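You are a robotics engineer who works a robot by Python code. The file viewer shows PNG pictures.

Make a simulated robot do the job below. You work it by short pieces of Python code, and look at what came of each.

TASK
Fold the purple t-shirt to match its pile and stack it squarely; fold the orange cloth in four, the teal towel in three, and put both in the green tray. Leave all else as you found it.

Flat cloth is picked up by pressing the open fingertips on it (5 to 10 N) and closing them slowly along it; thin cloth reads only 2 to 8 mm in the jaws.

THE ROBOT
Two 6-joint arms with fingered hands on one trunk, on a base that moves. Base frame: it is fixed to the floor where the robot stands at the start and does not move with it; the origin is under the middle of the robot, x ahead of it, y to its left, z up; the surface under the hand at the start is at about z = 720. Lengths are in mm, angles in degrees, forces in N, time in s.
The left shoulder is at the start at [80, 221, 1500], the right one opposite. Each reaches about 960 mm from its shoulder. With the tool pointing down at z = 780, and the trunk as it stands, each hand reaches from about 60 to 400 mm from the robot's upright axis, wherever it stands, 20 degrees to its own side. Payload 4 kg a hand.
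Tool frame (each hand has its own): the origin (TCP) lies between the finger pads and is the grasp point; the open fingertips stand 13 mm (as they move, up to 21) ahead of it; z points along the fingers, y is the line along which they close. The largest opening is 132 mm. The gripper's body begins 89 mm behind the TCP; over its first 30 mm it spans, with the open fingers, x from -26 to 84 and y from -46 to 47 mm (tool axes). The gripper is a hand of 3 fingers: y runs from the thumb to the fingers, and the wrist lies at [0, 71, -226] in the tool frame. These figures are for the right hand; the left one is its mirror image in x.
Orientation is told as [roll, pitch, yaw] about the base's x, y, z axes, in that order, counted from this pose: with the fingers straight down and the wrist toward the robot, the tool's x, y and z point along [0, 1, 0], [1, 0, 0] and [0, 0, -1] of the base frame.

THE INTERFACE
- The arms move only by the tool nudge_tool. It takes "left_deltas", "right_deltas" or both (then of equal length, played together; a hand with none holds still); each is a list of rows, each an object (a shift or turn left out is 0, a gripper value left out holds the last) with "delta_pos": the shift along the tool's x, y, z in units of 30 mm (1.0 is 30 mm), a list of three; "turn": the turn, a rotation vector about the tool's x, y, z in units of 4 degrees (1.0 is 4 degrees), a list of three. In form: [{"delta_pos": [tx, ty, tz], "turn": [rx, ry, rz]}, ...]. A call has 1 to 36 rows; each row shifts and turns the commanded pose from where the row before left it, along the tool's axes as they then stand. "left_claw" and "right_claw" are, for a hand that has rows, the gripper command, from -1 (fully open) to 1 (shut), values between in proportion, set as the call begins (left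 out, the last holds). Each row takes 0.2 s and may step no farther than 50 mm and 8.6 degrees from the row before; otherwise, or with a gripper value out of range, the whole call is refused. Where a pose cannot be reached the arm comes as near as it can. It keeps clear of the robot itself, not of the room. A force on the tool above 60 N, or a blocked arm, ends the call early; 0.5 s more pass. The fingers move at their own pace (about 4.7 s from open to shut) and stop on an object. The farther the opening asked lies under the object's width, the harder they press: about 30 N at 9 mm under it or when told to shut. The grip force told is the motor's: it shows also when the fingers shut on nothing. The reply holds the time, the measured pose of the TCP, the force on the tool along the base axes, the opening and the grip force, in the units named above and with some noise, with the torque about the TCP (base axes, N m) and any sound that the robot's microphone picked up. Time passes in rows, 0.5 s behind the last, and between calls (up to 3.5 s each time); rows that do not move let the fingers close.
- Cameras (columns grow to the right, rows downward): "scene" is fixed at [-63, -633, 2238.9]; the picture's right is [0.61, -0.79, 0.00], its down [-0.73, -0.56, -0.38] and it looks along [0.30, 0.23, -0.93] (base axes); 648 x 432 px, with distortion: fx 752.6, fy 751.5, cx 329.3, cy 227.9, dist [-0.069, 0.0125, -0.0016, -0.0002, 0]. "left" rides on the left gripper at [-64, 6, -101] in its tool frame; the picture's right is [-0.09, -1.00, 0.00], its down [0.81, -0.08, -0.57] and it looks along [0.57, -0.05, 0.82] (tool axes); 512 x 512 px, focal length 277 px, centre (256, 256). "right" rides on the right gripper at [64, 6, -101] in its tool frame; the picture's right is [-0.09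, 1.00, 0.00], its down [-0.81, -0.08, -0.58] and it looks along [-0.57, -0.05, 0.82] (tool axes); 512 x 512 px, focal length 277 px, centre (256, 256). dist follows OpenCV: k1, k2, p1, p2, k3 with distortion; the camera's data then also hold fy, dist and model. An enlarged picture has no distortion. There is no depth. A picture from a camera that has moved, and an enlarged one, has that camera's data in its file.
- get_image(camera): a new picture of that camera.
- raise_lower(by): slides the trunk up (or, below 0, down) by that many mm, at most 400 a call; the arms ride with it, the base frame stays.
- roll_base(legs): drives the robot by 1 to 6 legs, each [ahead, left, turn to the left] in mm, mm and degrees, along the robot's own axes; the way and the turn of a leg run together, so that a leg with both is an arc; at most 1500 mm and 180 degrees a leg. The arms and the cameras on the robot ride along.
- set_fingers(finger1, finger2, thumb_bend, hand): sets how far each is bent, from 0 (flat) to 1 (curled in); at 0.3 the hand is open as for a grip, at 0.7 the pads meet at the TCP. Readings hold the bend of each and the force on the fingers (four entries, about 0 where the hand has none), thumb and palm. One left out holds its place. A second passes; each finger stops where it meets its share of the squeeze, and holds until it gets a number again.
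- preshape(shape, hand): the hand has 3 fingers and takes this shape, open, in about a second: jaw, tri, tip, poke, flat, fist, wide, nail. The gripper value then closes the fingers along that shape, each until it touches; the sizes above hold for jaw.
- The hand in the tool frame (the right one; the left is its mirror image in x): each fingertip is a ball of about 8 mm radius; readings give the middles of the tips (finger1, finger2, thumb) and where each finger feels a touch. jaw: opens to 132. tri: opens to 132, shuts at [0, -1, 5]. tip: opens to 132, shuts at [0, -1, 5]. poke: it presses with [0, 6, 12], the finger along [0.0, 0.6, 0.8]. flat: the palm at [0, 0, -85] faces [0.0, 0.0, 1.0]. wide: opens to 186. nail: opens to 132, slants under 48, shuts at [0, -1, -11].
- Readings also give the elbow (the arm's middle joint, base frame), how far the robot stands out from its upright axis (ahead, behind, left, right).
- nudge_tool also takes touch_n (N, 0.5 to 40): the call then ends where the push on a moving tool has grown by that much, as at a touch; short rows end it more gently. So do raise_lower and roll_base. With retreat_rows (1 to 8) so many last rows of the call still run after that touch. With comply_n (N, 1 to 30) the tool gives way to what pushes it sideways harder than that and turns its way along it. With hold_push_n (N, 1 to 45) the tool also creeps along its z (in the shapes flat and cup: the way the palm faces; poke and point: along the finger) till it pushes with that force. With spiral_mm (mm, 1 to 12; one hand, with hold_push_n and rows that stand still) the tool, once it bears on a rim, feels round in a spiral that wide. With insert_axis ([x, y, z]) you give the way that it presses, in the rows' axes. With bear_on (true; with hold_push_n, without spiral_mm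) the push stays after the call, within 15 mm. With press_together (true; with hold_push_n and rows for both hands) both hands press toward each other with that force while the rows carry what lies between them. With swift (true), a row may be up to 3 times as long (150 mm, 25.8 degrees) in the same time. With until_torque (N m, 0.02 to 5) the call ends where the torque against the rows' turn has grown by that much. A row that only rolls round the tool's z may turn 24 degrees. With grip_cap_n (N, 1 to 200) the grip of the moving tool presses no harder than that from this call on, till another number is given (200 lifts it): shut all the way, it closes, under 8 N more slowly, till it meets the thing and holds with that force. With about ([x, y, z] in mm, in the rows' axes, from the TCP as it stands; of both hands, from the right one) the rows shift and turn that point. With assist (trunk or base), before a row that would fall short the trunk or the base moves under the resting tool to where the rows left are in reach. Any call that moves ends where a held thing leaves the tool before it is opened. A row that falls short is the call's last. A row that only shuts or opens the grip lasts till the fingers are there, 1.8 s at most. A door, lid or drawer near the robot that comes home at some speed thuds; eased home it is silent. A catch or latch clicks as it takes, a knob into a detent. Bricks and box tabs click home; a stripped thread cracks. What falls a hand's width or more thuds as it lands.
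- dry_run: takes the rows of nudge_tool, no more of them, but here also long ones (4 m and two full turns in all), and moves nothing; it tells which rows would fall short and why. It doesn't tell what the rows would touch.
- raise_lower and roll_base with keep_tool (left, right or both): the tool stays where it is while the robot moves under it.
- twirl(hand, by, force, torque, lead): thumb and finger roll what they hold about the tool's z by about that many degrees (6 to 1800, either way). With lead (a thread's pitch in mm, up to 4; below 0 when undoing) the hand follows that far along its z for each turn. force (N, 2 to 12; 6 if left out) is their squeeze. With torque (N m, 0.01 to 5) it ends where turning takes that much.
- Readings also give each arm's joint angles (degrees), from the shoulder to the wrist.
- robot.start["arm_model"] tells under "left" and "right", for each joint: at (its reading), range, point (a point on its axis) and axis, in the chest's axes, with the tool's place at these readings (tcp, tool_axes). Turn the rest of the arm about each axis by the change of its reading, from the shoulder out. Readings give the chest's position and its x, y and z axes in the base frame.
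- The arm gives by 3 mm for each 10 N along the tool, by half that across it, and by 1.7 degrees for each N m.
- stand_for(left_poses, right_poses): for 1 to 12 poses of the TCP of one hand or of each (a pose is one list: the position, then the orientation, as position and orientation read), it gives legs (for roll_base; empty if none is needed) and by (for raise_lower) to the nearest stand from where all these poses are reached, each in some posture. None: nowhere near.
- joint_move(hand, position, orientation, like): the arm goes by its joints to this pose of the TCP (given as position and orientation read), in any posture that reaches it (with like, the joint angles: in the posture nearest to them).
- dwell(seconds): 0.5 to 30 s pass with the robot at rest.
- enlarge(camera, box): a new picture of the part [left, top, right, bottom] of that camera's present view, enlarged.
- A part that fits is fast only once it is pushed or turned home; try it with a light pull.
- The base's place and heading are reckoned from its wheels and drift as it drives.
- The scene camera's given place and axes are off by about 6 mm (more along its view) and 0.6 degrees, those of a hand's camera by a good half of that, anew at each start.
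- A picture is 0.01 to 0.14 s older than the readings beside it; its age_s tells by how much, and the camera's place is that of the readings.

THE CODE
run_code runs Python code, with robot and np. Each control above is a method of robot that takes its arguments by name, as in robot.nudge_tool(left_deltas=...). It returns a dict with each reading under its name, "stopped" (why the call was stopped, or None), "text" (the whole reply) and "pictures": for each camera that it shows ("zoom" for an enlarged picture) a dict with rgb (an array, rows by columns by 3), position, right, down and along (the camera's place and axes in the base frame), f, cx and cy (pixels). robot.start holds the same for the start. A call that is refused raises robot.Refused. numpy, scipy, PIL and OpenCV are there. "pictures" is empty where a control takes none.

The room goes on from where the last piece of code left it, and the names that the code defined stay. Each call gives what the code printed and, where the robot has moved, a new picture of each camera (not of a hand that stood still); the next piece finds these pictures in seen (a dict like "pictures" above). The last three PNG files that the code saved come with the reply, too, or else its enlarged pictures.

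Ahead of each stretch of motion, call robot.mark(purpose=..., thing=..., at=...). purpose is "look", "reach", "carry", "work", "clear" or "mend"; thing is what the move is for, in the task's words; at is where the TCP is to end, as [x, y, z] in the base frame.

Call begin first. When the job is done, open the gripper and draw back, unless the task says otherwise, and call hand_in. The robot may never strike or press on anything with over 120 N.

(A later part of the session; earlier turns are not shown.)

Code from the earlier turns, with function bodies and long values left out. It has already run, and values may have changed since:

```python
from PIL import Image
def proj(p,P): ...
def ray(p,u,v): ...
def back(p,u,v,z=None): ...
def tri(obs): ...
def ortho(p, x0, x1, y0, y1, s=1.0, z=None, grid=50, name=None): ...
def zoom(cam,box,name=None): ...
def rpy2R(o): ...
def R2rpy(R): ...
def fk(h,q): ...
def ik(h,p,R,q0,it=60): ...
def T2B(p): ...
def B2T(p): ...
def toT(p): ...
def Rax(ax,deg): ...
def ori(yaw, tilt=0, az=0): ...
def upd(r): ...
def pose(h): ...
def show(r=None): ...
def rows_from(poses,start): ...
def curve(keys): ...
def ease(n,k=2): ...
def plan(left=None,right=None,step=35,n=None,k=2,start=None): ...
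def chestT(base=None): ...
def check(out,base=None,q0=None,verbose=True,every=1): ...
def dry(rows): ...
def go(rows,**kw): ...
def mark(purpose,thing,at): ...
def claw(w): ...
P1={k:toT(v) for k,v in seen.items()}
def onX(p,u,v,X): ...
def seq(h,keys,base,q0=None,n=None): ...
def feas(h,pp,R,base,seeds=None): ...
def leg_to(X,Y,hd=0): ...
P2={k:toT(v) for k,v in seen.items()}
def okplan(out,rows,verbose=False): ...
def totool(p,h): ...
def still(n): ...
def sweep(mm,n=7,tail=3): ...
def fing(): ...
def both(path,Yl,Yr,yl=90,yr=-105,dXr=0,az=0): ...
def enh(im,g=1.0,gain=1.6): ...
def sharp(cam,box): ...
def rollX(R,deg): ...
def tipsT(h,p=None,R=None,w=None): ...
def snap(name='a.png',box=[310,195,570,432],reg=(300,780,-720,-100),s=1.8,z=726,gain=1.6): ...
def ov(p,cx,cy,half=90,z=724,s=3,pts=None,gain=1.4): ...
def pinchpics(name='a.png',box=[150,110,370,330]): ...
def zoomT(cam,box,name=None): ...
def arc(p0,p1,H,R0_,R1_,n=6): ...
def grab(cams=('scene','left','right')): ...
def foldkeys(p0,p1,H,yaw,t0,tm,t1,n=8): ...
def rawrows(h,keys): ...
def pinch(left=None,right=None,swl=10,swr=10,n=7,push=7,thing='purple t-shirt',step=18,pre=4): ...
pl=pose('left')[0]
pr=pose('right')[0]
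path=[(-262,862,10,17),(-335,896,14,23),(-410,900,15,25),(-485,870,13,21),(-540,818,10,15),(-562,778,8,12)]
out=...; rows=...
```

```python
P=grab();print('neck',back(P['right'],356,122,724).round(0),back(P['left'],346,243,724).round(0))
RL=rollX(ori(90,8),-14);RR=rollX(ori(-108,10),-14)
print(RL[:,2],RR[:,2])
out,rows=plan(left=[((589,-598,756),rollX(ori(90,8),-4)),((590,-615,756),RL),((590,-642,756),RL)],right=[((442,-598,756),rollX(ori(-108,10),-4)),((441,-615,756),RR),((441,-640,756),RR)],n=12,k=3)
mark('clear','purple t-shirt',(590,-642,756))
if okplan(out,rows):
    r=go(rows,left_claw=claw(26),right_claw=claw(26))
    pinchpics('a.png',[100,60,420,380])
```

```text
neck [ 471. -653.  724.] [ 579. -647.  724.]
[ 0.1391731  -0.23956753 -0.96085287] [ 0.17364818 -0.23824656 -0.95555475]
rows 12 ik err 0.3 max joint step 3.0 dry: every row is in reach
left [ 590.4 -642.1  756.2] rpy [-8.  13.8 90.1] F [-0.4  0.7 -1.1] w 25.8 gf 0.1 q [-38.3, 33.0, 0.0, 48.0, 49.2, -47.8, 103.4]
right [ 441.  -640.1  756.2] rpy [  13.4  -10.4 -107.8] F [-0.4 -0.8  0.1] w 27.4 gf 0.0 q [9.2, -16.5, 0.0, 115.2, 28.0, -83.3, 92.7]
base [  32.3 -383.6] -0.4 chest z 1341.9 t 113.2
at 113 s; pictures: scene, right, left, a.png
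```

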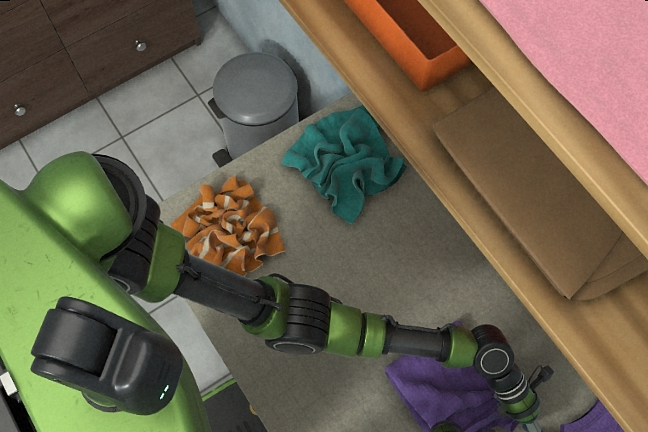

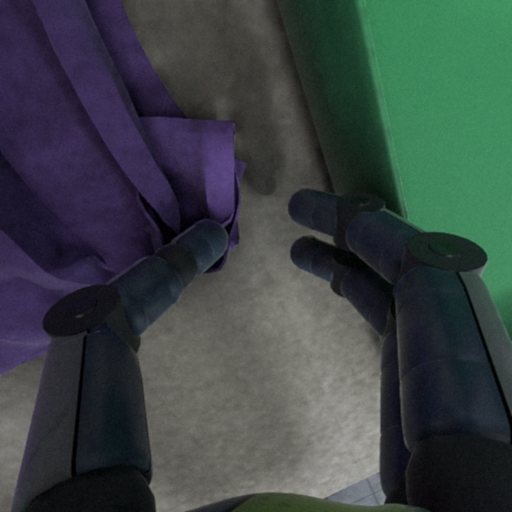

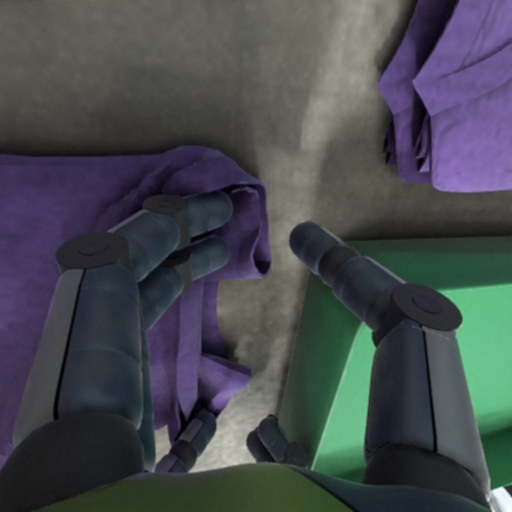

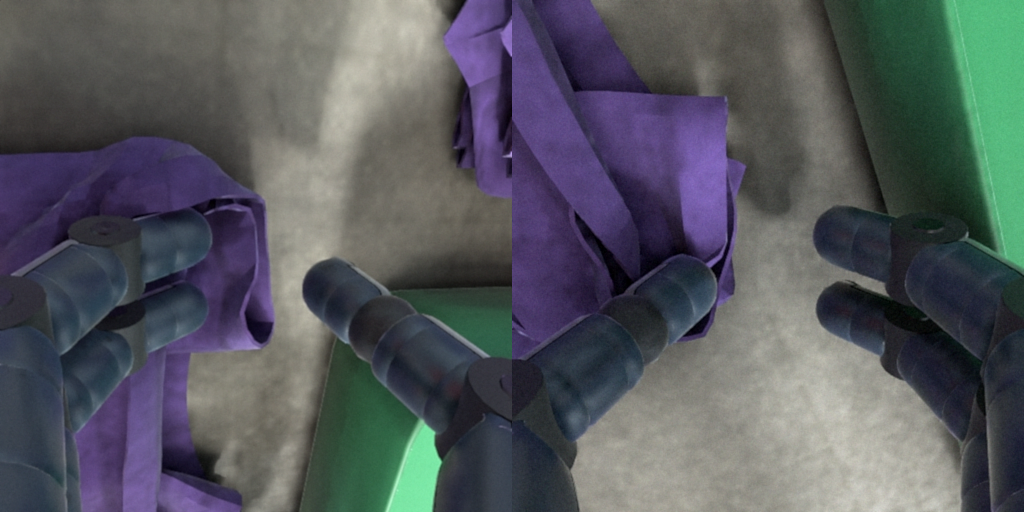

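```python
out,rows=plan(left=[((590,-644,785),rollX(ori(90,8),-12)),((588,-560,850),ori(90,8))],right=[((441,-641,785),rollX(ori(-108,10),-12)),((441,-560,850),ori(-108,12))],step=24)
mark('clear','purple t-shirt',(588,-560,850))
if okplan(out,rows): r=go(rows)
P=grab()
zl=zoomT('left',[60,120,440,500])
A=ortho(P['left'],400,650,-690,-390,2.4,z=738,grid=25)
Image.fromarray(enh(A)).save('a.png');Image.fromarray(enh(zl['rgb'])).save('c.png')
zs=snap('b.png',box=[350,290,540,432],reg=(380,660,-680,-350),s=2.5,z=735)
```

```text
rows 8 ik err 0.2 max joint step 5.3 dry: every row is in reach
left [ 588.3 -560.4  849.7] rpy [-7.9  0.2 90. ] F [ 0.3  0.5 -1. ] w 25.8 gf 0.1 q [-35.8, 27.5, 0.0, 76.7, 28.4, -74.5, 123.0]
right [ 441.2 -560.   849.7] rpy [  11.4    3.7 -107.8] F [-0.7 -0.2 -0.7] w 27.4 gf 0.1 q [4.0, -16.5, 0.0, 128.9, 39.5, -89.1, 107.3]
base [  32.3 -383.6] -0.4 chest z 1341.9 t 115.4
at 115 s; pictures: scene, right, left, a.png, c.png, b.png
```

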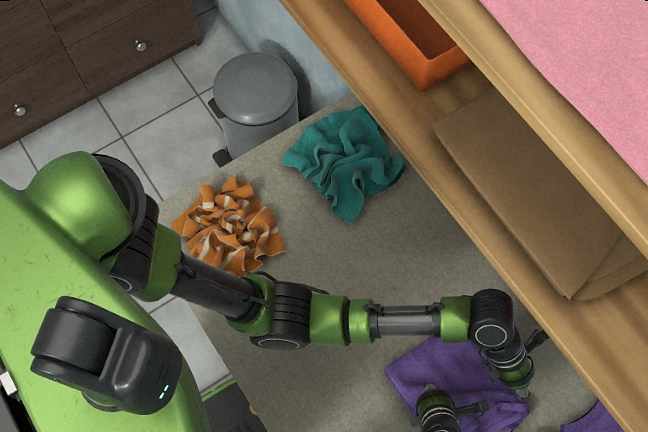

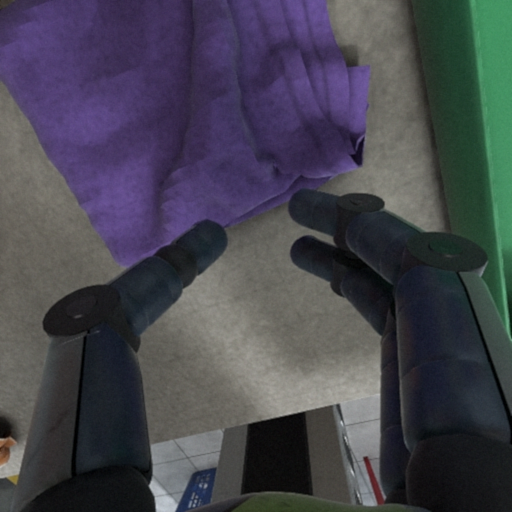

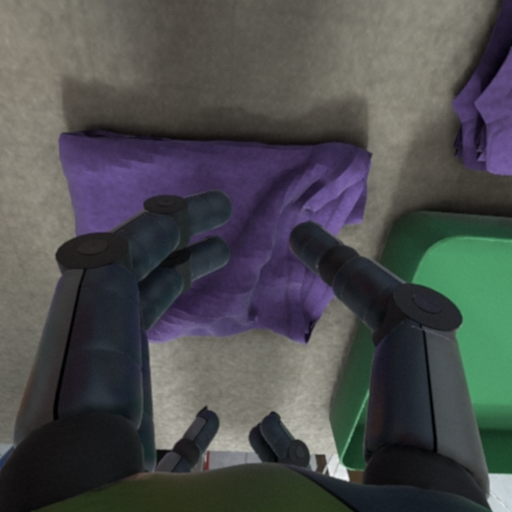

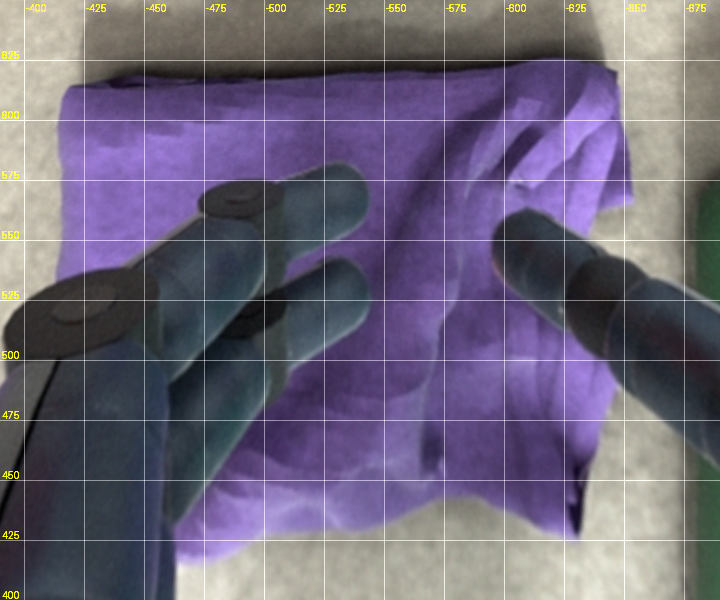

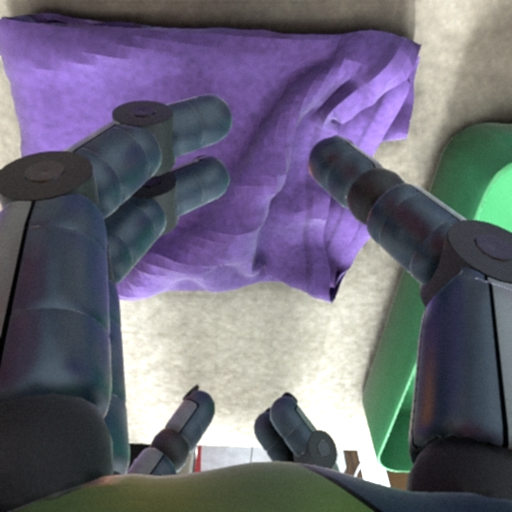

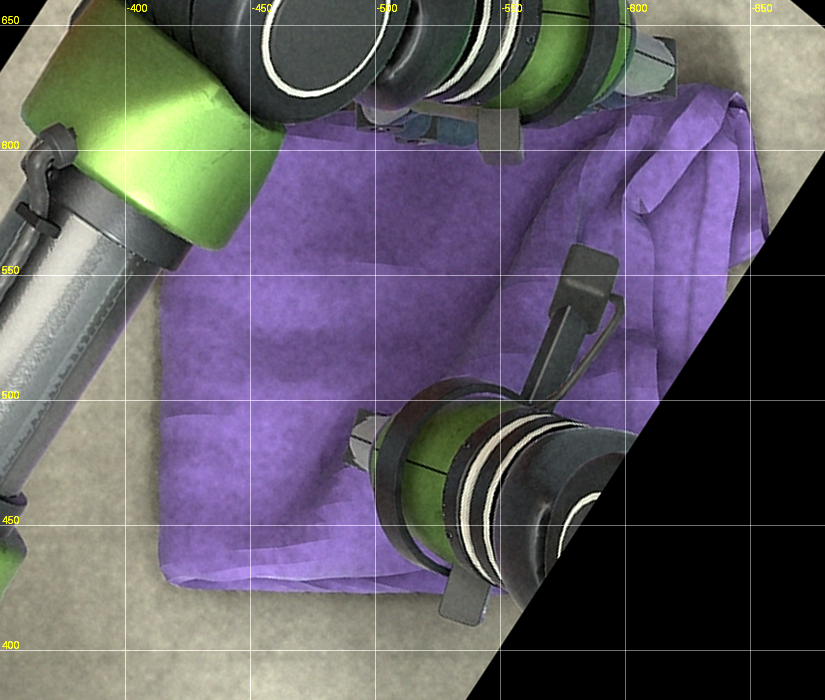

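```python
print('wall seen up to',onX(P2['right'],330,498,825).round(0),onX(P2['right'],375,505,825).round(0),'rail mount',onX(P1['right'],176,432,822).round(0))
def oL(t,r=0,y=90): return rollX(ori(y,t),r)
def oR(t,r=0,y=-112): return rollX(ori(y,t),r)
for zc in(1342,1295):
    b=(40,-520,0,zc);print(b)
    seq('left',[((586,-430,738),oL(20,-3)),((620,-470,880),oL(35)),((660,-450,995),oL(50))],b,[0,14,0,80,40,-85,100])
    seq('right',[((453,-432,738),oR(20,-13)),((487,-470,880),oR(35)),((527,-450,995),oR(50))],b,[-20,0,0,100,30,-70,120])
    b=(40,-760,0,zc);print(b)
    seq('left',[((775,-690,990),oL(50)),((778,-800,880),oL(45,5)),((780,-890,795),oL(38,8)),((780,-940,790),oL(38,0))],b,[0,14,0,80,40,-85,100])
    seq('right',[((642,-690,990),oR(50)),((645,-800,880),oR(45,5)),((647,-890,795),oR(38,8)),((647,-940,790),oR(38,0))],b,[-20,0,0,100,30,-70,120])
```

```text
wall seen up to [  825. -1167.  1275.] [  825. -1063.  1258.] rail mount [ 822. -599. 1103.]
(40, -520, 0, 1342)
l [ 586 -430  738] q [ -7.   2.  90.  42. -72.  84.] e 0.0 elb [ 168. -304.  969.] wr [ 509. -348.  946.]
l [ 620 -470  880] q [-15.   3. 109.  32. -72.  93.] e 0.0 elb [ 172. -312.  969.] wr [ 491. -399. 1065.]
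l [ 660 -450  995] q [-12.   6. 119.  32. -73.  89.] e 0.2 elb [ 193. -314.  973.] wr [ 487. -379. 1140.]
r [ 453 -432  738] q [-51.  -2.  95.  -7. -53. 155.] e 0.0 elb [ 135. -718.  967.] wr [ 351. -450.  950.]
r [ 487 -470  880] q [-43. -11. 121.   0. -49. 142.] e 0.0 elb [  91. -763.  967.] wr [ 336. -536. 1050.]
r [ 527 -450  995] q [-45.  -5. 128.  -8. -51. 139.] e 0.0 elb [ 122. -735.  966.] wr [ 337. -515. 1120.]
(40, -760, 0, 1342)
l [ 775 -690  990] q [-10.  21.  97.  35. -68.  82.] e 0.0 elb [ 287. -566. 1007.] wr [ 602. -619. 1135.]
l [ 778 -800  880] q [-22.  26.  74.  26. -52.  87.] e 0.0 elb [ 301. -613. 1022.] wr [ 619. -743. 1045.]
l [ 780 -890  795] q [-30.  43.  34.  25. -35.  89.] e 0.0 elb [ 361. -680. 1093.] wr [ 641. -845.  981.]
l [ 780 -940  790] q [-32.  54.  10.  51. -21.  67.] e 7.8 elb [ 392. -712. 1153.] wr [ 638. -867.  970.]
r [ 642 -690  990] q [-34.   8. 112.   7. -48. 126.] e 0.0 elb [ 190. -931.  976.] wr [ 452. -755. 1115.]
r [ 645 -800  880] q [-16.  -2. 107.  38. -41. 101.] e 0.1 elb [ 140. -973.  966.] wr [ 467. -878. 1015.]
r [ 647 -890  795] q [ -0.  -2.  94.  58. -50.  80.] e 0.0 elb [ 144. -979.  967.] wr [ 487. -977.  946.]
r [ 647 -940  790] q [  4.  -2.  95.  52. -54.  78.] e 0.0 elb [ 144. -981.  967.] wr [  487. -1005.   952.]
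(40, -520, 0, 1295)
l [ 586 -430  738] q [ -7.   2.  98.  41. -77.  90.] e 0.0 elb [ 168. -304.  922.] wr [ 509. -348.  946.]
l [ 620 -470  880] q [-15.   5. 115.  31. -79.  98.] e 0.0 elb [ 187. -317.  925.] wr [ 491. -399. 1065.]
l [ 660 -450  995] q [-12.  10. 123.  31. -80.  93.] e 0.2 elb [ 219. -320.  933.] wr [ 487. -379. 1140.]
r [ 453 -432  738] q [-51.  -1. 103.  -7. -61. 153.] e 0.0 elb [ 136. -717.  920.] wr [ 351. -450.  950.]
r [ 487 -470  880] q [-43.  -9. 127.   0. -58. 142.] e 0.0 elb [ 103. -753.  919.] wr [ 336. -536. 1050.]
r [ 527 -450  995] q [-45.  -1. 132.  -7. -60. 138.] e 0.0 elb [ 141. -716.  920.] wr [ 337. -515. 1120.]
(40, -760, 0, 1295)
l [ 775 -690  990] q [-10.  24. 100.  34. -74.  87.] e 0.0 elb [ 305. -569.  970.] wr [ 602. -619. 1135.]
l [ 778 -800  880] q [-22.  27.  80.  24. -59.  90.] e 0.0 elb [ 306. -615.  979.] wr [ 619. -743. 1045.]
l [ 780 -890  795] q [-30.  39.  49.  20. -45.  95.] e 0.1 elb [ 347. -672. 1030.] wr [ 641. -845.  981.]
l [ 780 -940  790] q [-32.  44.  39.  30. -35.  91.] e 0.3 elb [ 359. -691. 1051.] wr [ 641. -869.  968.]
r [ 642 -690  990] q [-34.  11. 117.   6. -56. 127.] e 0.0 elb [ 208. -919.  935.] wr [ 452. -755. 1115.]
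r [ 645 -800  880] q [-16.  -1. 113.  33. -48. 107.] e 0.0 elb [ 149. -970.  920.] wr [ 467. -878. 1015.]
r [ 647 -890  795] q [ -0.  -2. 102.  53. -54.  89.] e 0.0 elb [ 144. -979.  920.] wr [ 487. -977.  946.]
r [ 647 -940  790] q [  4.  -1. 103.  48. -59.  85.] e 0.0 elb [ 145. -981.  920.] wr [  487. -1005.   951.]
at 115 s; pictures: none, as the robot has not moved
```

```python
mark('reach','purple t-shirt',(586,-430,790))
L=leg_to(40,-520,0);print(L)
r=upd(robot.roll_base(legs=[L],keep_tool='both'));show(r)
r=upd(robot.raise_lower(by=-45,keep_tool='both'));show(r)
kl=[((586,-430,790),oL(20,-3)),((586,-430,738),oL(20,-3)),((620,-470,880),oL(35)),((660,-450,995),oL(50)),((775,-450,990),oL(50)),((778,-560,880),oL(45,5)),((780,-650,795),oL(38,8)),((780,-700,790),oL(38,0))]
kr=[((453,-432,790),oR(20,-13)),((453,-432,738),oR(20,-13)),((487,-470,880),oR(35)),((527,-450,995),oR(50)),((642,-450,990),oR(50)),((645,-560,880),oR(45,5)),((647,-650,795),oR(38,8)),((647,-700,790),oR(38,0))]
print(robot.dry_run(left_deltas=rawrows('left',kl),right_deltas=rawrows('right',kr))['text'][:700])
```

```text
[8.2184340182247, -136.34193333619552, 0.40000000000000213]
left [ 587.9 -561.7  849.7] rpy [-7.8  0.2 89.7] F [-0.2  0.2 -0.8] w 25.8 gf 0.1 q [-23.3, 16.1, 0.0, 93.9, 33.6, -86.0, 115.3]
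right [ 440.8 -560.8  850.2] rpy [  11.4    3.7 -107.6] F [-1.1 -0.4 -0.4] w 27.4 gf 0.2 q [-24.6, -13.9, 0.0, 126.8, 25.1, -75.2, 130.0]
base [  40.4 -524.4] -0.3 chest z 1341.9 t 119.0
left [ 587.8 -561.1  850.1] rpy [-7.8  0.2 89.7] F [ 0.3  0.4 -0.9] w 25.8 gf 0.1 q [-23.3, 18.1, 0.0, 99.0, 33.5, -91.9, 119.1]
right [ 440.5 -560.9  850.6] rpy [  11.4    3.7 -107.6] F [-0.8 -0.2 -0.3] w 27.4 gf 0.0 q [-24.6, -11.2, 0.0, 132.6, 24.5, -82.9, 133.6]
base [  40.5 -524.3] -0.3 chest z 1296.8 t 120.4
left hand would fall short: row 5, 6 (row 5: the arm would meet the other arm; short by 58.0 mm and 0.0 degrees; the last pose is in reach with the trunk moved by -150.0 mm; with assist the robot looks for a place from which the rows are in reach)
right hand would fall short: row 4, 5, 6 (row 4: the arm would meet the other arm; short by 35.0 mm and 4.0 degrees; another posture of the arm reaches the last pose; with assist the robot looks for a place from which the rows are in reach)
left fingertips at the last pose, as now bent (base frame): [[525.0, -903.0, 793.0], [507.0, -896.0, 778.0], [501.0, -941.0, 787.0]]
right fingertips at the last pose, as now bent (base frame): [[379.0, -899.0,
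at 120 s; pictures: scene
```

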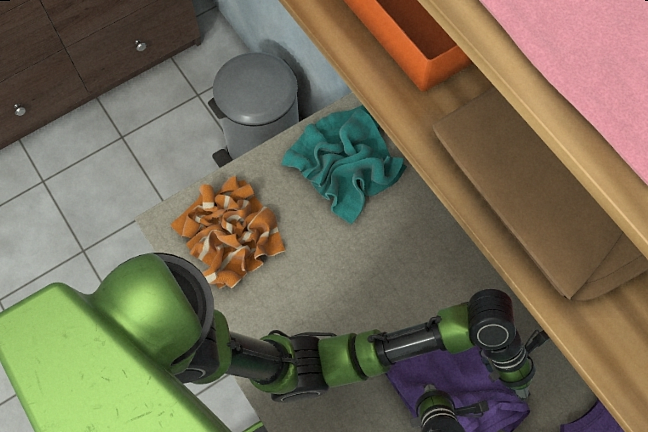

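```python
def trycarry(tl,tr,rl,rr,yr):
    kl=[((586,-430,790),oL(20,-3)),((586,-430,738),oL(20,-3)),((620,-470,880),oL(32,rl)),((660,-450,995),oL(tl,rl)),((775,-450,990),oL(tl,rl)),((778,-560,880),oL(40,rl/2)),((780,-650,795),oL(36,0)),((780,-700,790),oL(36,-8))]
    kr=[((453,-432,790),oR(20,-13)),((453,-432,738),oR(20,-13)),((487,-470,880),oR(32,rr,yr)),((527,-450,995),oR(tr,rr,yr)),((642,-450,990),oR(tr,rr,yr)),((645,-560,880),oR(40,rr,yr)),((647,-650,795),oR(36,rr,-112)),((647,-700,790),oR(36,0,-112))]
    t=robot.dry_run(left_deltas=rawrows('left',kl),right_deltas=rawrows('right',kr))['text']
    print(tl,tr,rl,rr,yr,[l[:130] for l in t.split('\n') if 'fingertips' not in l])
for a in[(42,42,0,0,-112),(42,45,-8,10,-112),(42,50,-8,10,-115),(45,50,-10,15,-115)]: trycarry(*a)
```

```text
42 42 0 0 -112 ['right hand would fall short: row 4, 5 (row 4: the arm would meet the other arm; short by 32.0 mm and 3.0 degrees; another posture ']
42 45 -8 10 -112 ['every row is in reach']
42 50 -8 10 -115 ['every row is in reach']
45 50 -10 15 -115 ['every row is in reach']
at 120 s; pictures: scene
```

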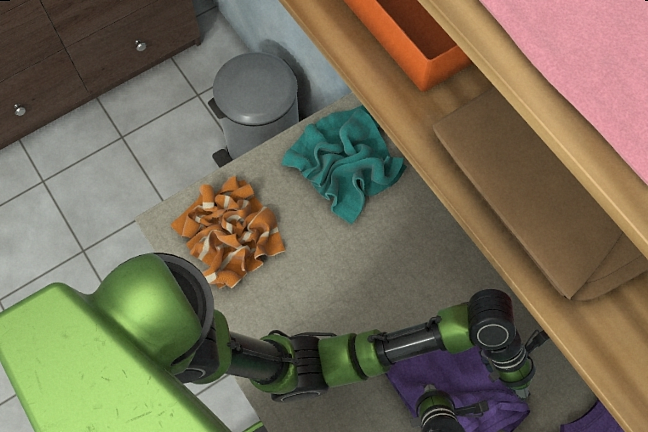

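```python
RL=oL(20,-3);RR=oR(20,-13,-108)
pl=np.array([586,-429,785.]);pr=np.array([455,-431,785.])
out,rows=plan(left=[(pl,RL)],right=[(pr,RR)],step=25)
mark('reach','purple t-shirt',pl)
if okplan(out,rows):
    r=go(rows,left_claw=claw(36),right_claw=claw(36))
    P=grab();print(tipsT('left').round(1),tipsT('right').round(1))
    Image.fromarray(np.hstack([ov(P['left'],560,-440,z=731,pts=tipsT('left')),ov(P['right'],470,-440,z=731,pts=tipsT('right'))])).save('a.png')
```

```text
rows 8 ik err 0.2 max joint step 5.1 dry: every row is in reach
left [ 586.1 -429.7  784.1] rpy [-19.9   3.1  90.3] F [-1.   1.1 -1.8] w 34.9 gf 0.2 q [-6.9, 2.3, 0.0, 105.7, 40.3, -83.1, 94.6]
right [ 455.9 -431.8  784.9] rpy [  22.9   -6.3 -107.1] F [-1.4 -0.8  0. ] w 36.1 gf 0.0 q [-50.9, 0.3, 0.0, 109.1, -4.0, -70.0, 148.3]
base [  40.4 -524.4] -0.3 chest z 1296.8 t 123.3
[[ 599.2 -404.1  781.6]
 [ 576.  -404.2  773.6]
 [ 587.9 -457.3  781.1]] [[ 461.6 -460.4  788.2]
 [ 439.7 -454.7  778.7]
 [ 465.9 -407.   778.7]]
at 123 s; pictures: scene, right, left, a.png
```

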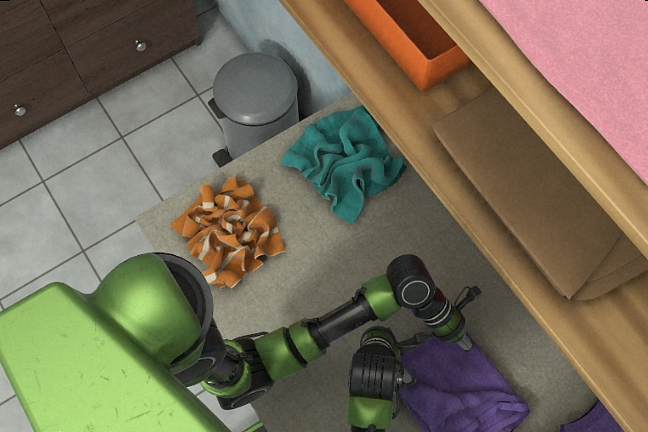

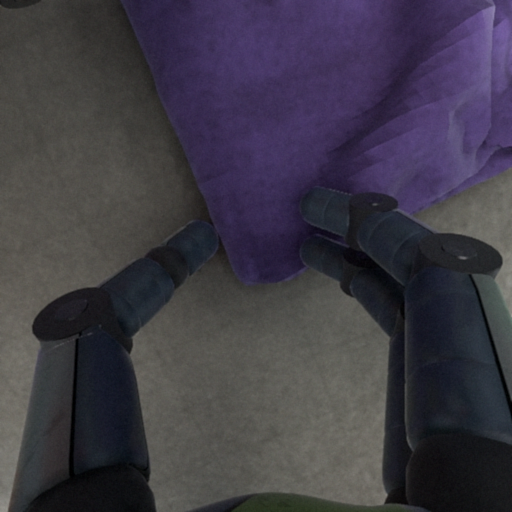

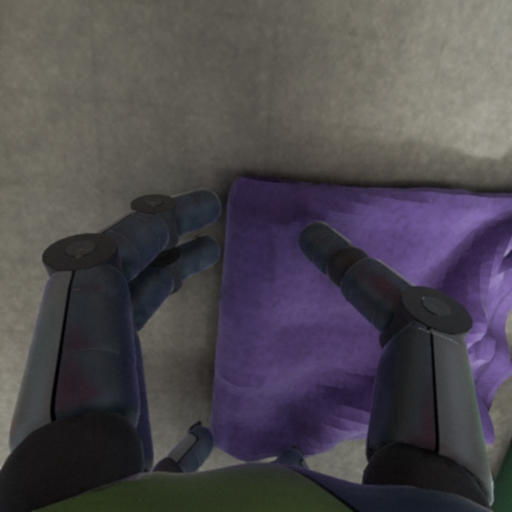

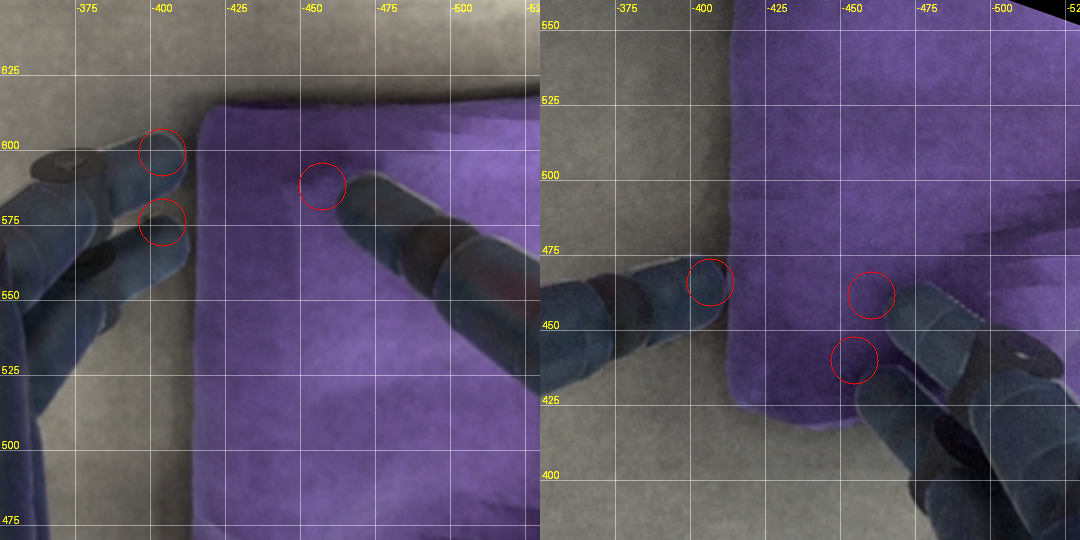

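```python
RL=oL(20,-3);RR=oR(16,-15,-104)
pl=np.array([585,-430.5,743.]);pr=np.array([454,-429,744.])
print(tipsT('left',pl,RL).round(1),tipsT('right',pr,RR).round(1))
out,rows=plan(left=[(pl,RL)],right=[(pr,RR)],step=15)
if okplan(out,rows):
    mark('reach','purple t-shirt',pl-[0,0,4])
    r=go(rows)
    r=go({'left':still(5),'right':still(5)},hold_push_n=7)
    print(tipsT('left').round(1),tipsT('right').round(1))
def hsweep(h,vec,n=7,tail=2):
    R=pose(h)[1];d=R.T@np.array(vec,float)/30/n
    return [{'delta_pos':[float(x) for x in d],'turn':[0,0,0]} for _ in range(n)]+still(tail)
pinchpics()
```

```text
[[ 598.3 -405.   740.5]
 [ 575.  -405.   732.5]
 [ 586.6 -458.2  739.9]] [[ 461.5 -457.   748.3]
 [ 438.6 -453.   740.5]
 [ 462.1 -404.1  735.6]]
rows 5 ik err 0.3 max joint step 2.6 dry: every row is in reach
left [ 584.2 -430.7  743.6] rpy [-20.2   2.8  89.8] F [-0.3  1.1 -1.5] w 34.9 gf 0.1 q [-7.1, 1.1, 0.0, 100.2, 40.7, -78.2, 89.9]
right [ 453.4 -428.5  743.5] rpy [  19.1  -10.7 -103.6] F [-0.6 -1.3  1.2] w 36.3 gf 0.0 q [-50.1, 2.3, 0.0, 101.2, -0.2, -69.6, 145.0]
base [  40.5 -524.3] -0.3 chest z 1296.8 t 125.4
left [ 586.7 -431.3  740.2] rpy [-20.2   2.7  89.7] F [-1.8  2.3  6. ] w 35.9 gf 0.0 q [-7.2, 1.6, 0.0, 98.9, 40.8, -77.7, 89.4]
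right [ 454.6 -429.3  739.8] rpy [  19.1  -10.6 -103.6] F [-2.5 -0.4  6. ] w 36.6 gf 0.0 q [-49.7, 2.3, 0.0, 100.5, 0.1, -68.8, 144.6]
base [  40.4 -524.3] -0.3 chest z 1296.9 t 127.1
[[ 600.1 -405.8  737.9]
 [ 576.9 -405.7  729.8]
 [ 588.2 -458.9  737. ]] [[ 462.1 -457.3  744.1]
 [ 439.2 -453.3  736.2]
 [ 462.7 -404.4  731.4]]
at 127 s; pictures: scene, right, left, a.png
```

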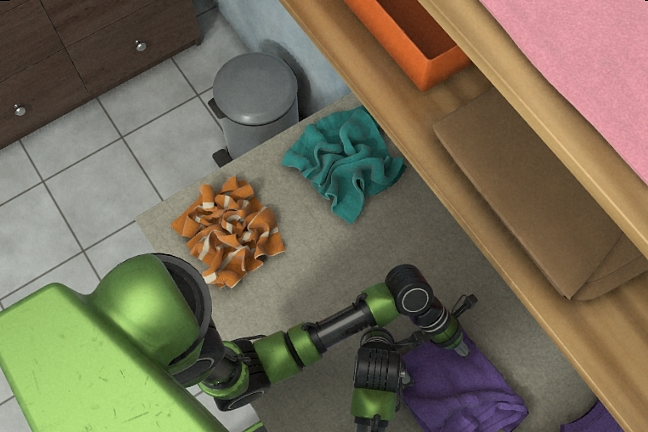

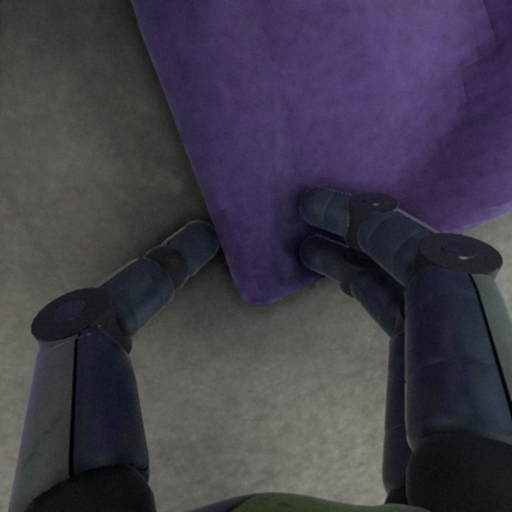

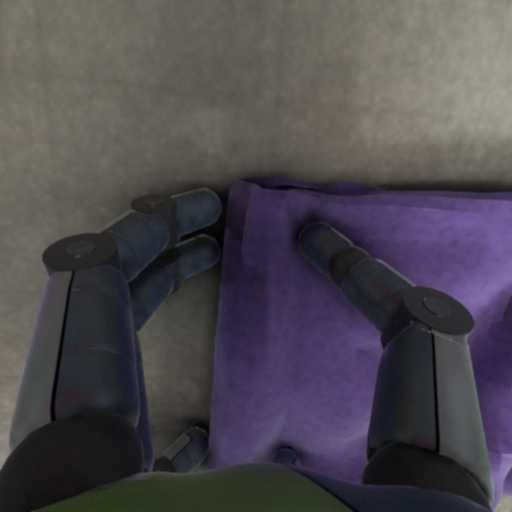

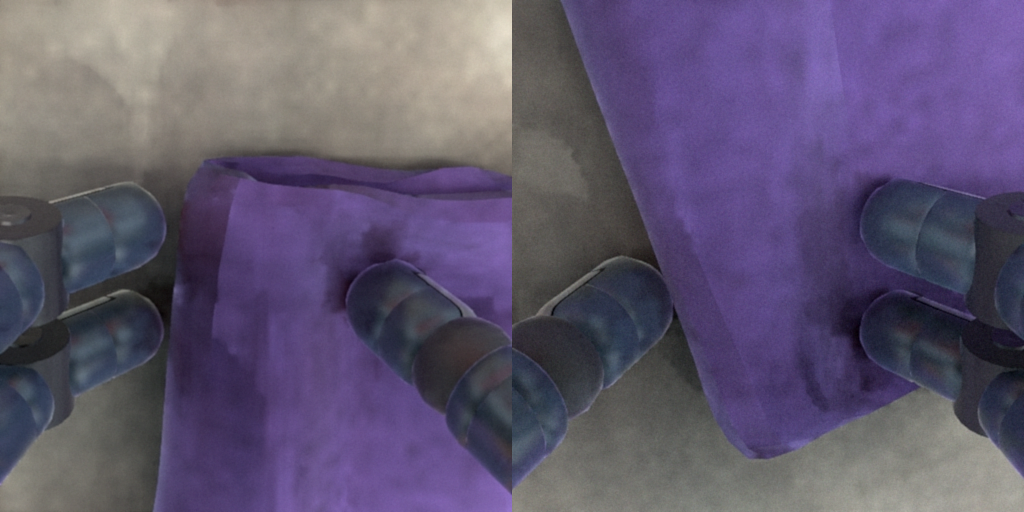

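```python
mark('work','purple t-shirt',(586,-441,740))
r=go({'left':hsweep('left',(0,-10,0)),'right':hsweep('right',(-2,-14,1))},hold_push_n=7,left_claw=1,right_claw=1)
fing();pinchpics()
```

```text
left [ 588.5 -439.4  740.5] rpy [-20.3   2.7  89.8] F [-2.4  6.   7.8] w 5.1 gf 0.1 q [-8.4, 2.0, 0.0, 98.6, 40.3, -76.7, 90.3]
right [ 453.8 -442.8  740. ] rpy [  19.2  -10.6 -103.6] F [0.3 0.7 4.7] w 5.1 gf 30.3 q [-48.5, 0.6, 0.0, 102.5, 0.8, -69.0, 143.3]
base [  40.5 -524.3] -0.3 chest z 1296.9 t 129.5
left [0.0, 5.2, 0.0, 0.0, 0.0, 0.0] [[-12.3, 3.7, 6.7], [12.0, 7.8, 6.4], [-0.9, -18.2, 4.9]] [None, [16.0, 7.4, 15.9], None]
right [0.0, 0.0, 0.1, 0.1, 0.0, 0.0] [[11.7, 9.1, 6.6], [-12.7, 13.1, 2.9], [-0.3, -8.8, 4.5]] [None, None, [-5.1, -28.7, 14.2]]
at 130 s; pictures: scene, right, left, a.png
```

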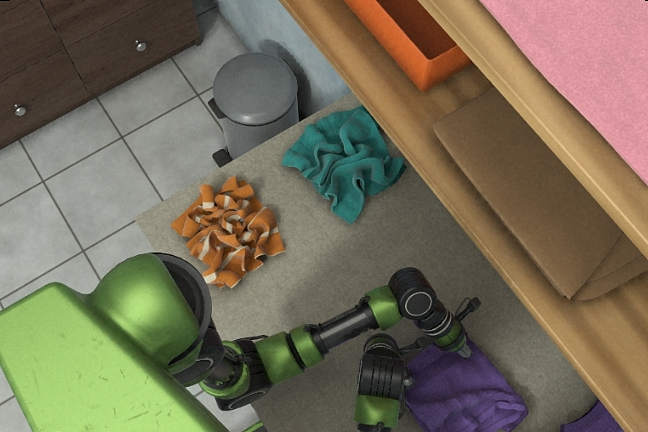

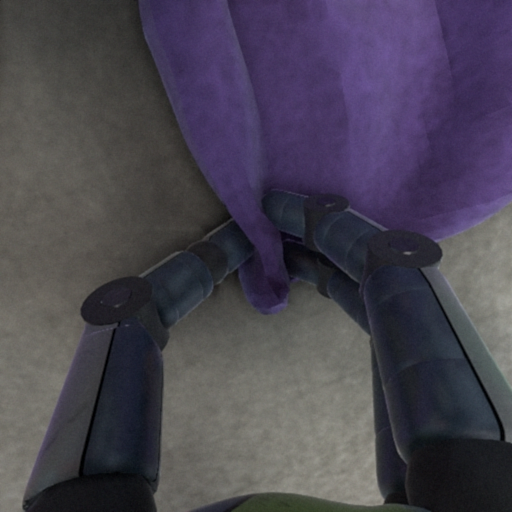

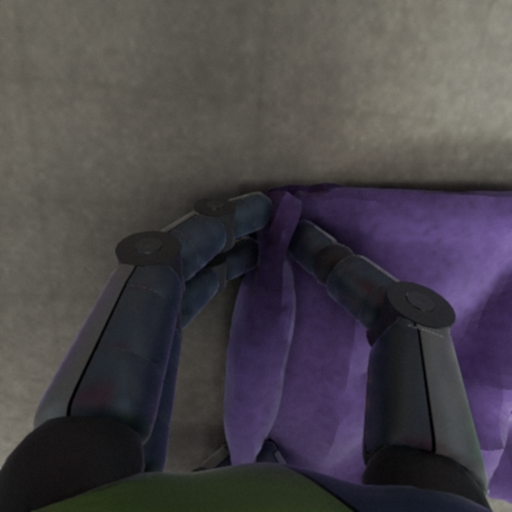

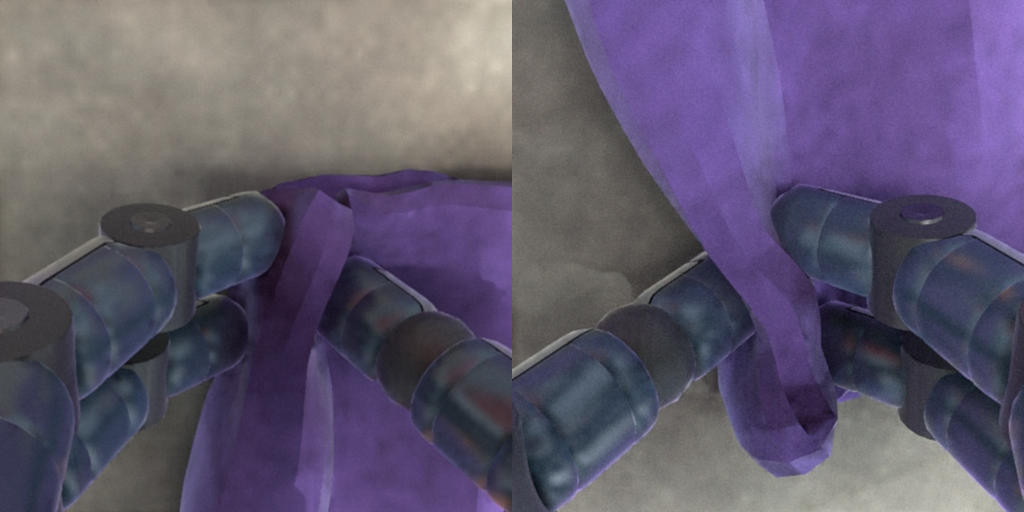

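```python
r=go({'left':hsweep('left',(0,0,1.5),2,4)},left_claw=1)
fing();pinchpics()
```

```text
left [ 588.  -440.5  739.6] rpy [-20.3   2.8  89.8] F [-0.7  1.7  1.7] w 5.8 gf 29.9 q [-8.5, 1.8, 0.0, 98.6, 40.4, -76.6, 90.3]
right [ 453.8 -443.1  740. ] rpy [  19.2  -10.6 -103.6] F [0.1 0.8 4.9] w 5.1 gf 30.0 q [-48.6, 0.5, 0.0, 102.6, 0.7, -69.1, 143.4]
base [  40.5 -524.3] -0.3 chest z 1296.9 t 131.9
left [0.0, 0.0, 0.0, 0.0, 0.0, 0.0] [[-12.1, 2.1, 5.7], [11.5, 3.3, 5.0], [-0.2, -16.9, 2.7]] [None, [16.0, 7.4, 15.9], None]
right [0.1, 0.0, 0.0, 0.0, 0.0, 0.0] [[11.7, 9.1, 6.6], [-12.7, 13.1, 2.9], [-0.3, -8.8, 4.5]] [None, None, [-5.1, -28.7, 14.2]]
at 132 s; pictures: scene, a.png
```

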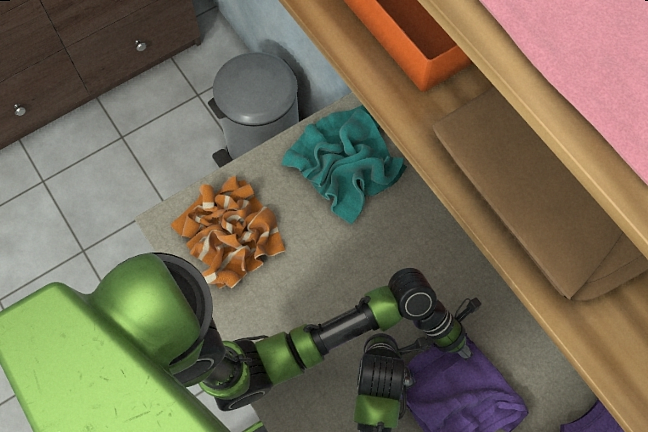

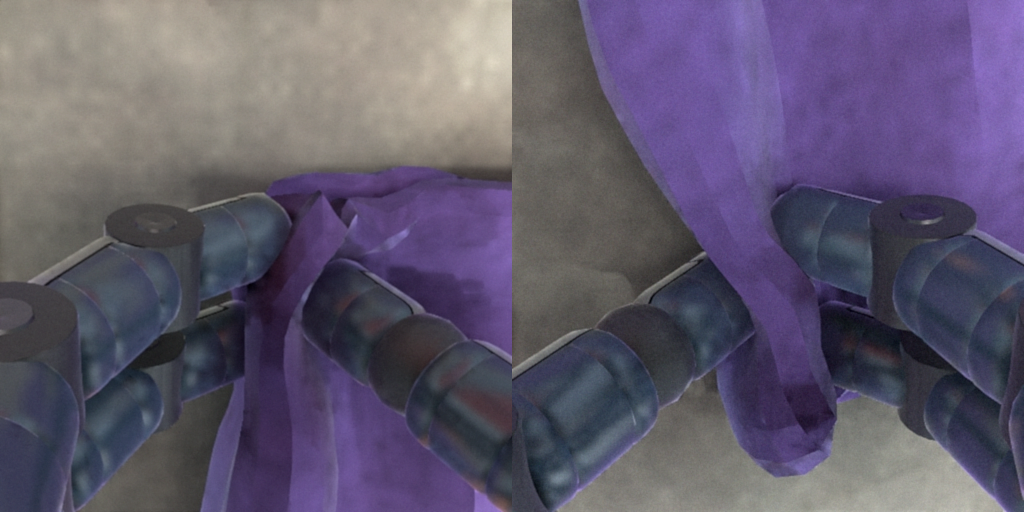

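```python
mark('carry','purple t-shirt',(640,-470,1000))
out,rows=plan(left=[((590,-446,775),oL(22,-4)),((610,-475,880),oL(32,-8)),((640,-470,1000),oL(42,-8))],
              right=[((455,-448,775),oR(20,-8,-106)),((474,-475,880),oR(32,8,-112)),((504,-470,1000),oR(45,10,-112))],step=20)
if okplan(out,rows): r=go(rows)
pinchpics('a.png',[60,60,460,460])
zs=zoomT('scene',[370,280,600,432],'b.png')
```

```text
rows 16 ik err 0.2 max joint step 4.4 dry: every row is in reach
left [ 640.5 -469.8  997.7] rpy [-41.6   8.   90. ] F [-2.9  2.6 -2.8] w 5.0 gf 29.9 q [-11.5, 11.3, 0.0, 124.6, 37.0, -83.9, 103.0]
right [ 505.  -469.6  997.5] rpy [  39.5   24.7 -107. ] F [ 0.1 -0.7 -2.8] w 4.8 gf 29.9 q [-41.7, -5.6, 0.0, 138.9, 1.3, -58.8, 142.2]
base [  40.4 -524.4] -0.3 chest z 1296.8 t 135.6
at 136 s; pictures: scene, right, left, a.png, b.png
```

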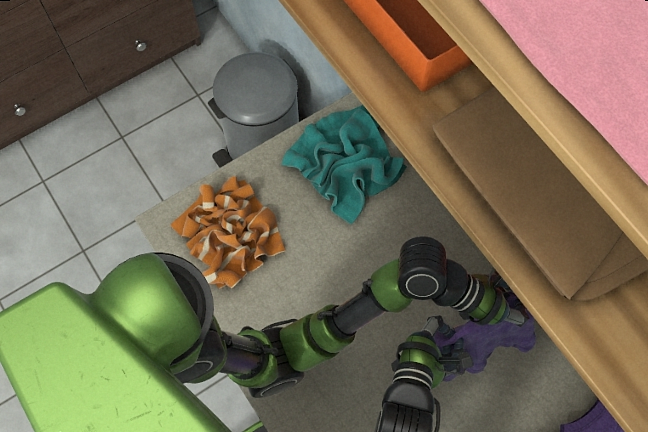

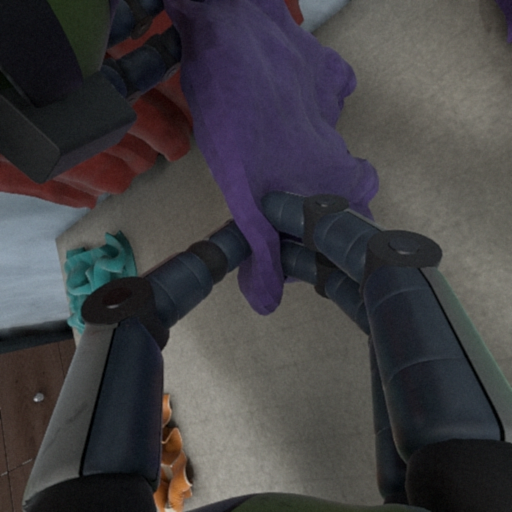

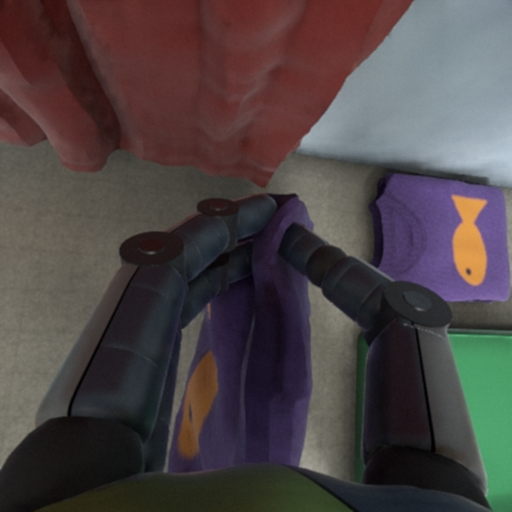

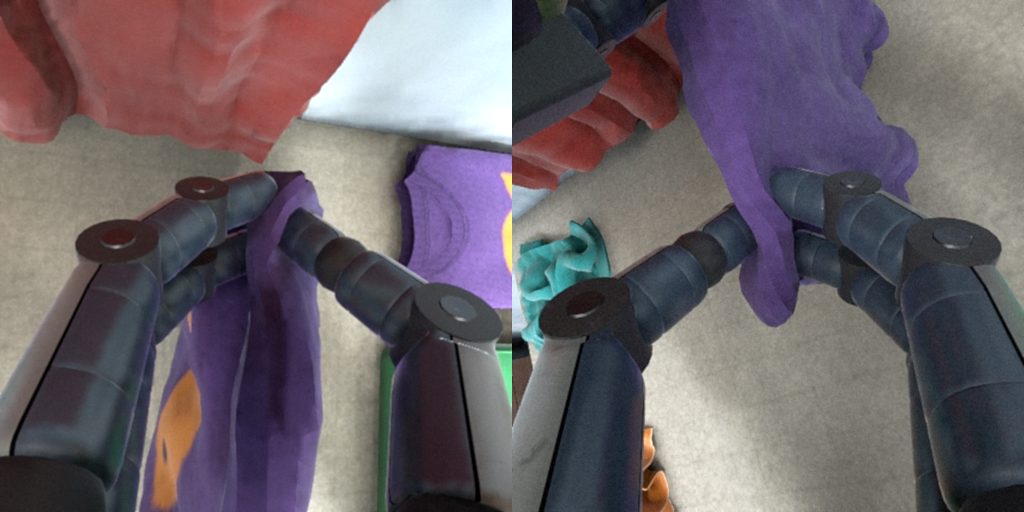

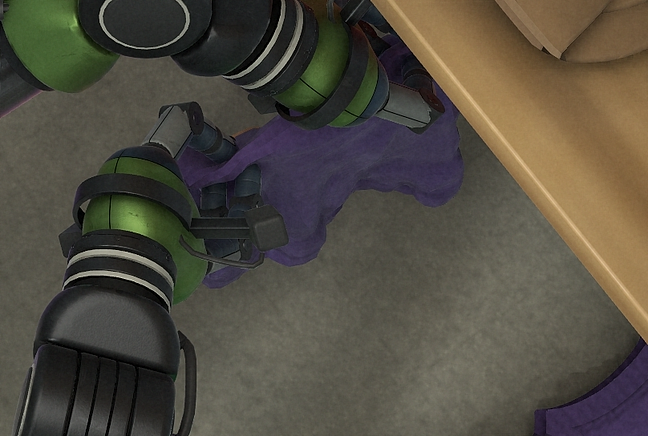

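```python
P=grab();P4=P
zp=zoomT('left',[352,150,512,310]);zp4=zp
Image.fromarray(enh(ortho(zp,570,850,-980,-660,2.5,z=756,grid=25))).save('a.png')
zr=zoomT('right',[260,30,420,250],'b.png')
zs=zoomT('scene',[440,300,560,400],'c.png')
print(zr['rgb'].shape)
```

```text
(512, 512, 3)
at 137 s; pictures: a.png, b.png, c.png
```

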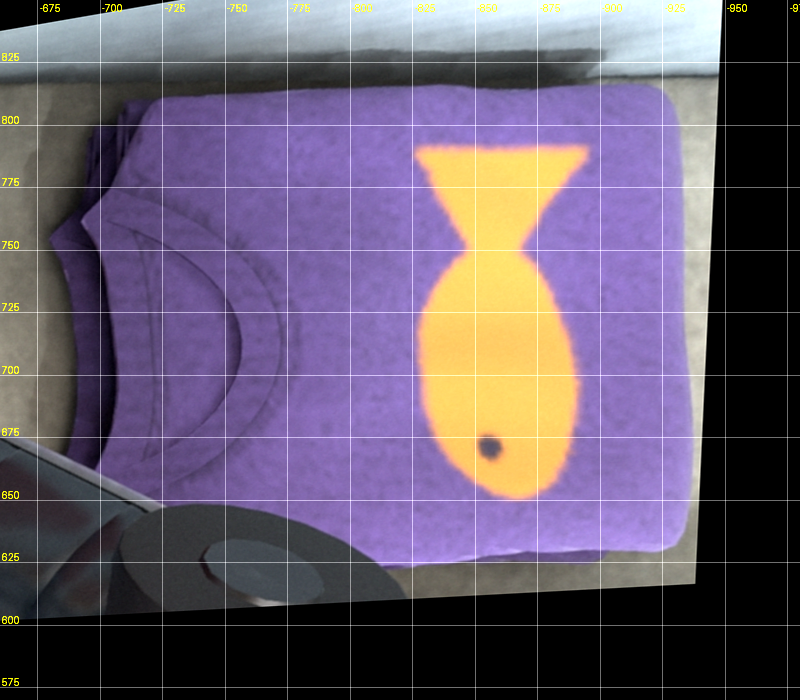

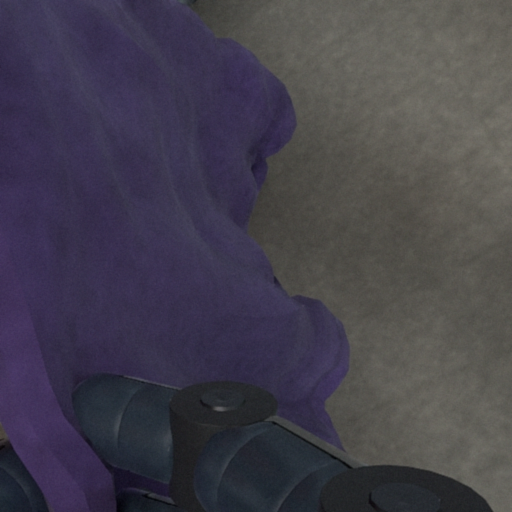

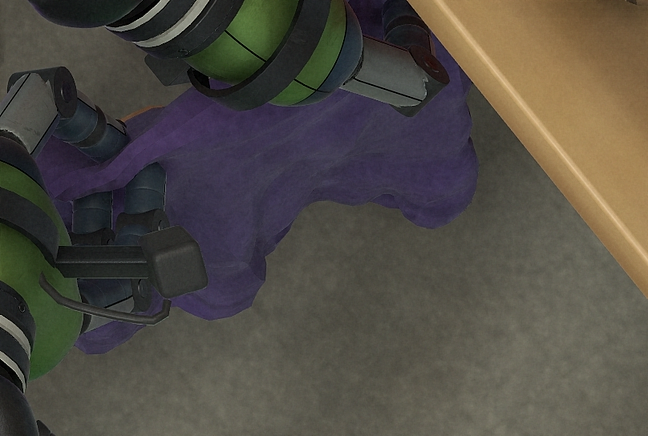

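```python
mark('carry','purple t-shirt',(786,-685,1000))
L=leg_to(68,-738,0);print(L)
r=upd(robot.roll_base(legs=[L]));show(r)
out,rows=plan(left=[((783,-682,1002),oL(44,-8))],right=[((647,-682,1002),oR(46,10,-112))],step=14,k=3)
if okplan(out,rows): r=go(rows)
P=grab()
zp=zoomT('left',[200,100,512,412],'a.png')
```

```text
[28.16024375635747, -213.54507764184353, 0.3000000000000007]
left [ 666.2 -686.4  997.8] rpy [-41.6   7.9  90. ] F [-2.9  2.8 -2.9] w 5.0 gf 29.8 q [-11.5, 11.3, 0.0, 124.6, 36.9, -84.0, 103.0]
right [ 531.  -686.9  997.3] rpy [  39.5   24.8 -107. ] F [ 0.4 -0.4 -2.5] w 4.8 gf 30.2 q [-41.6, -5.7, 0.0, 138.9, 1.3, -58.6, 142.0]
base [  64.6 -737.4] -0.2 chest z 1296.8 t 138.9
rows 12 ik err 0.3 max joint step 2.5 dry: every row is in reach
left [ 782.6 -680.9 1002.1] rpy [-43.8   8.   89.9] F [-3.5  3.1 -2.3] w 4.6 gf 30.0 q [-8.4, 24.7, 0.0, 103.7, 39.9, -77.9, 95.0]
right [ 647.9 -680.7 1001.7] rpy [  40.8   24.9 -106.9] F [-0.2 -0.7 -2.4] w 4.8 gf 30.6 q [-30.8, 7.9, 0.0, 123.3, 13.0, -56.9, 132.0]
base [  64.6 -737.4] -0.2 chest z 1296.8 t 142.1
at 142 s; pictures: scene, right, left, a.png
```

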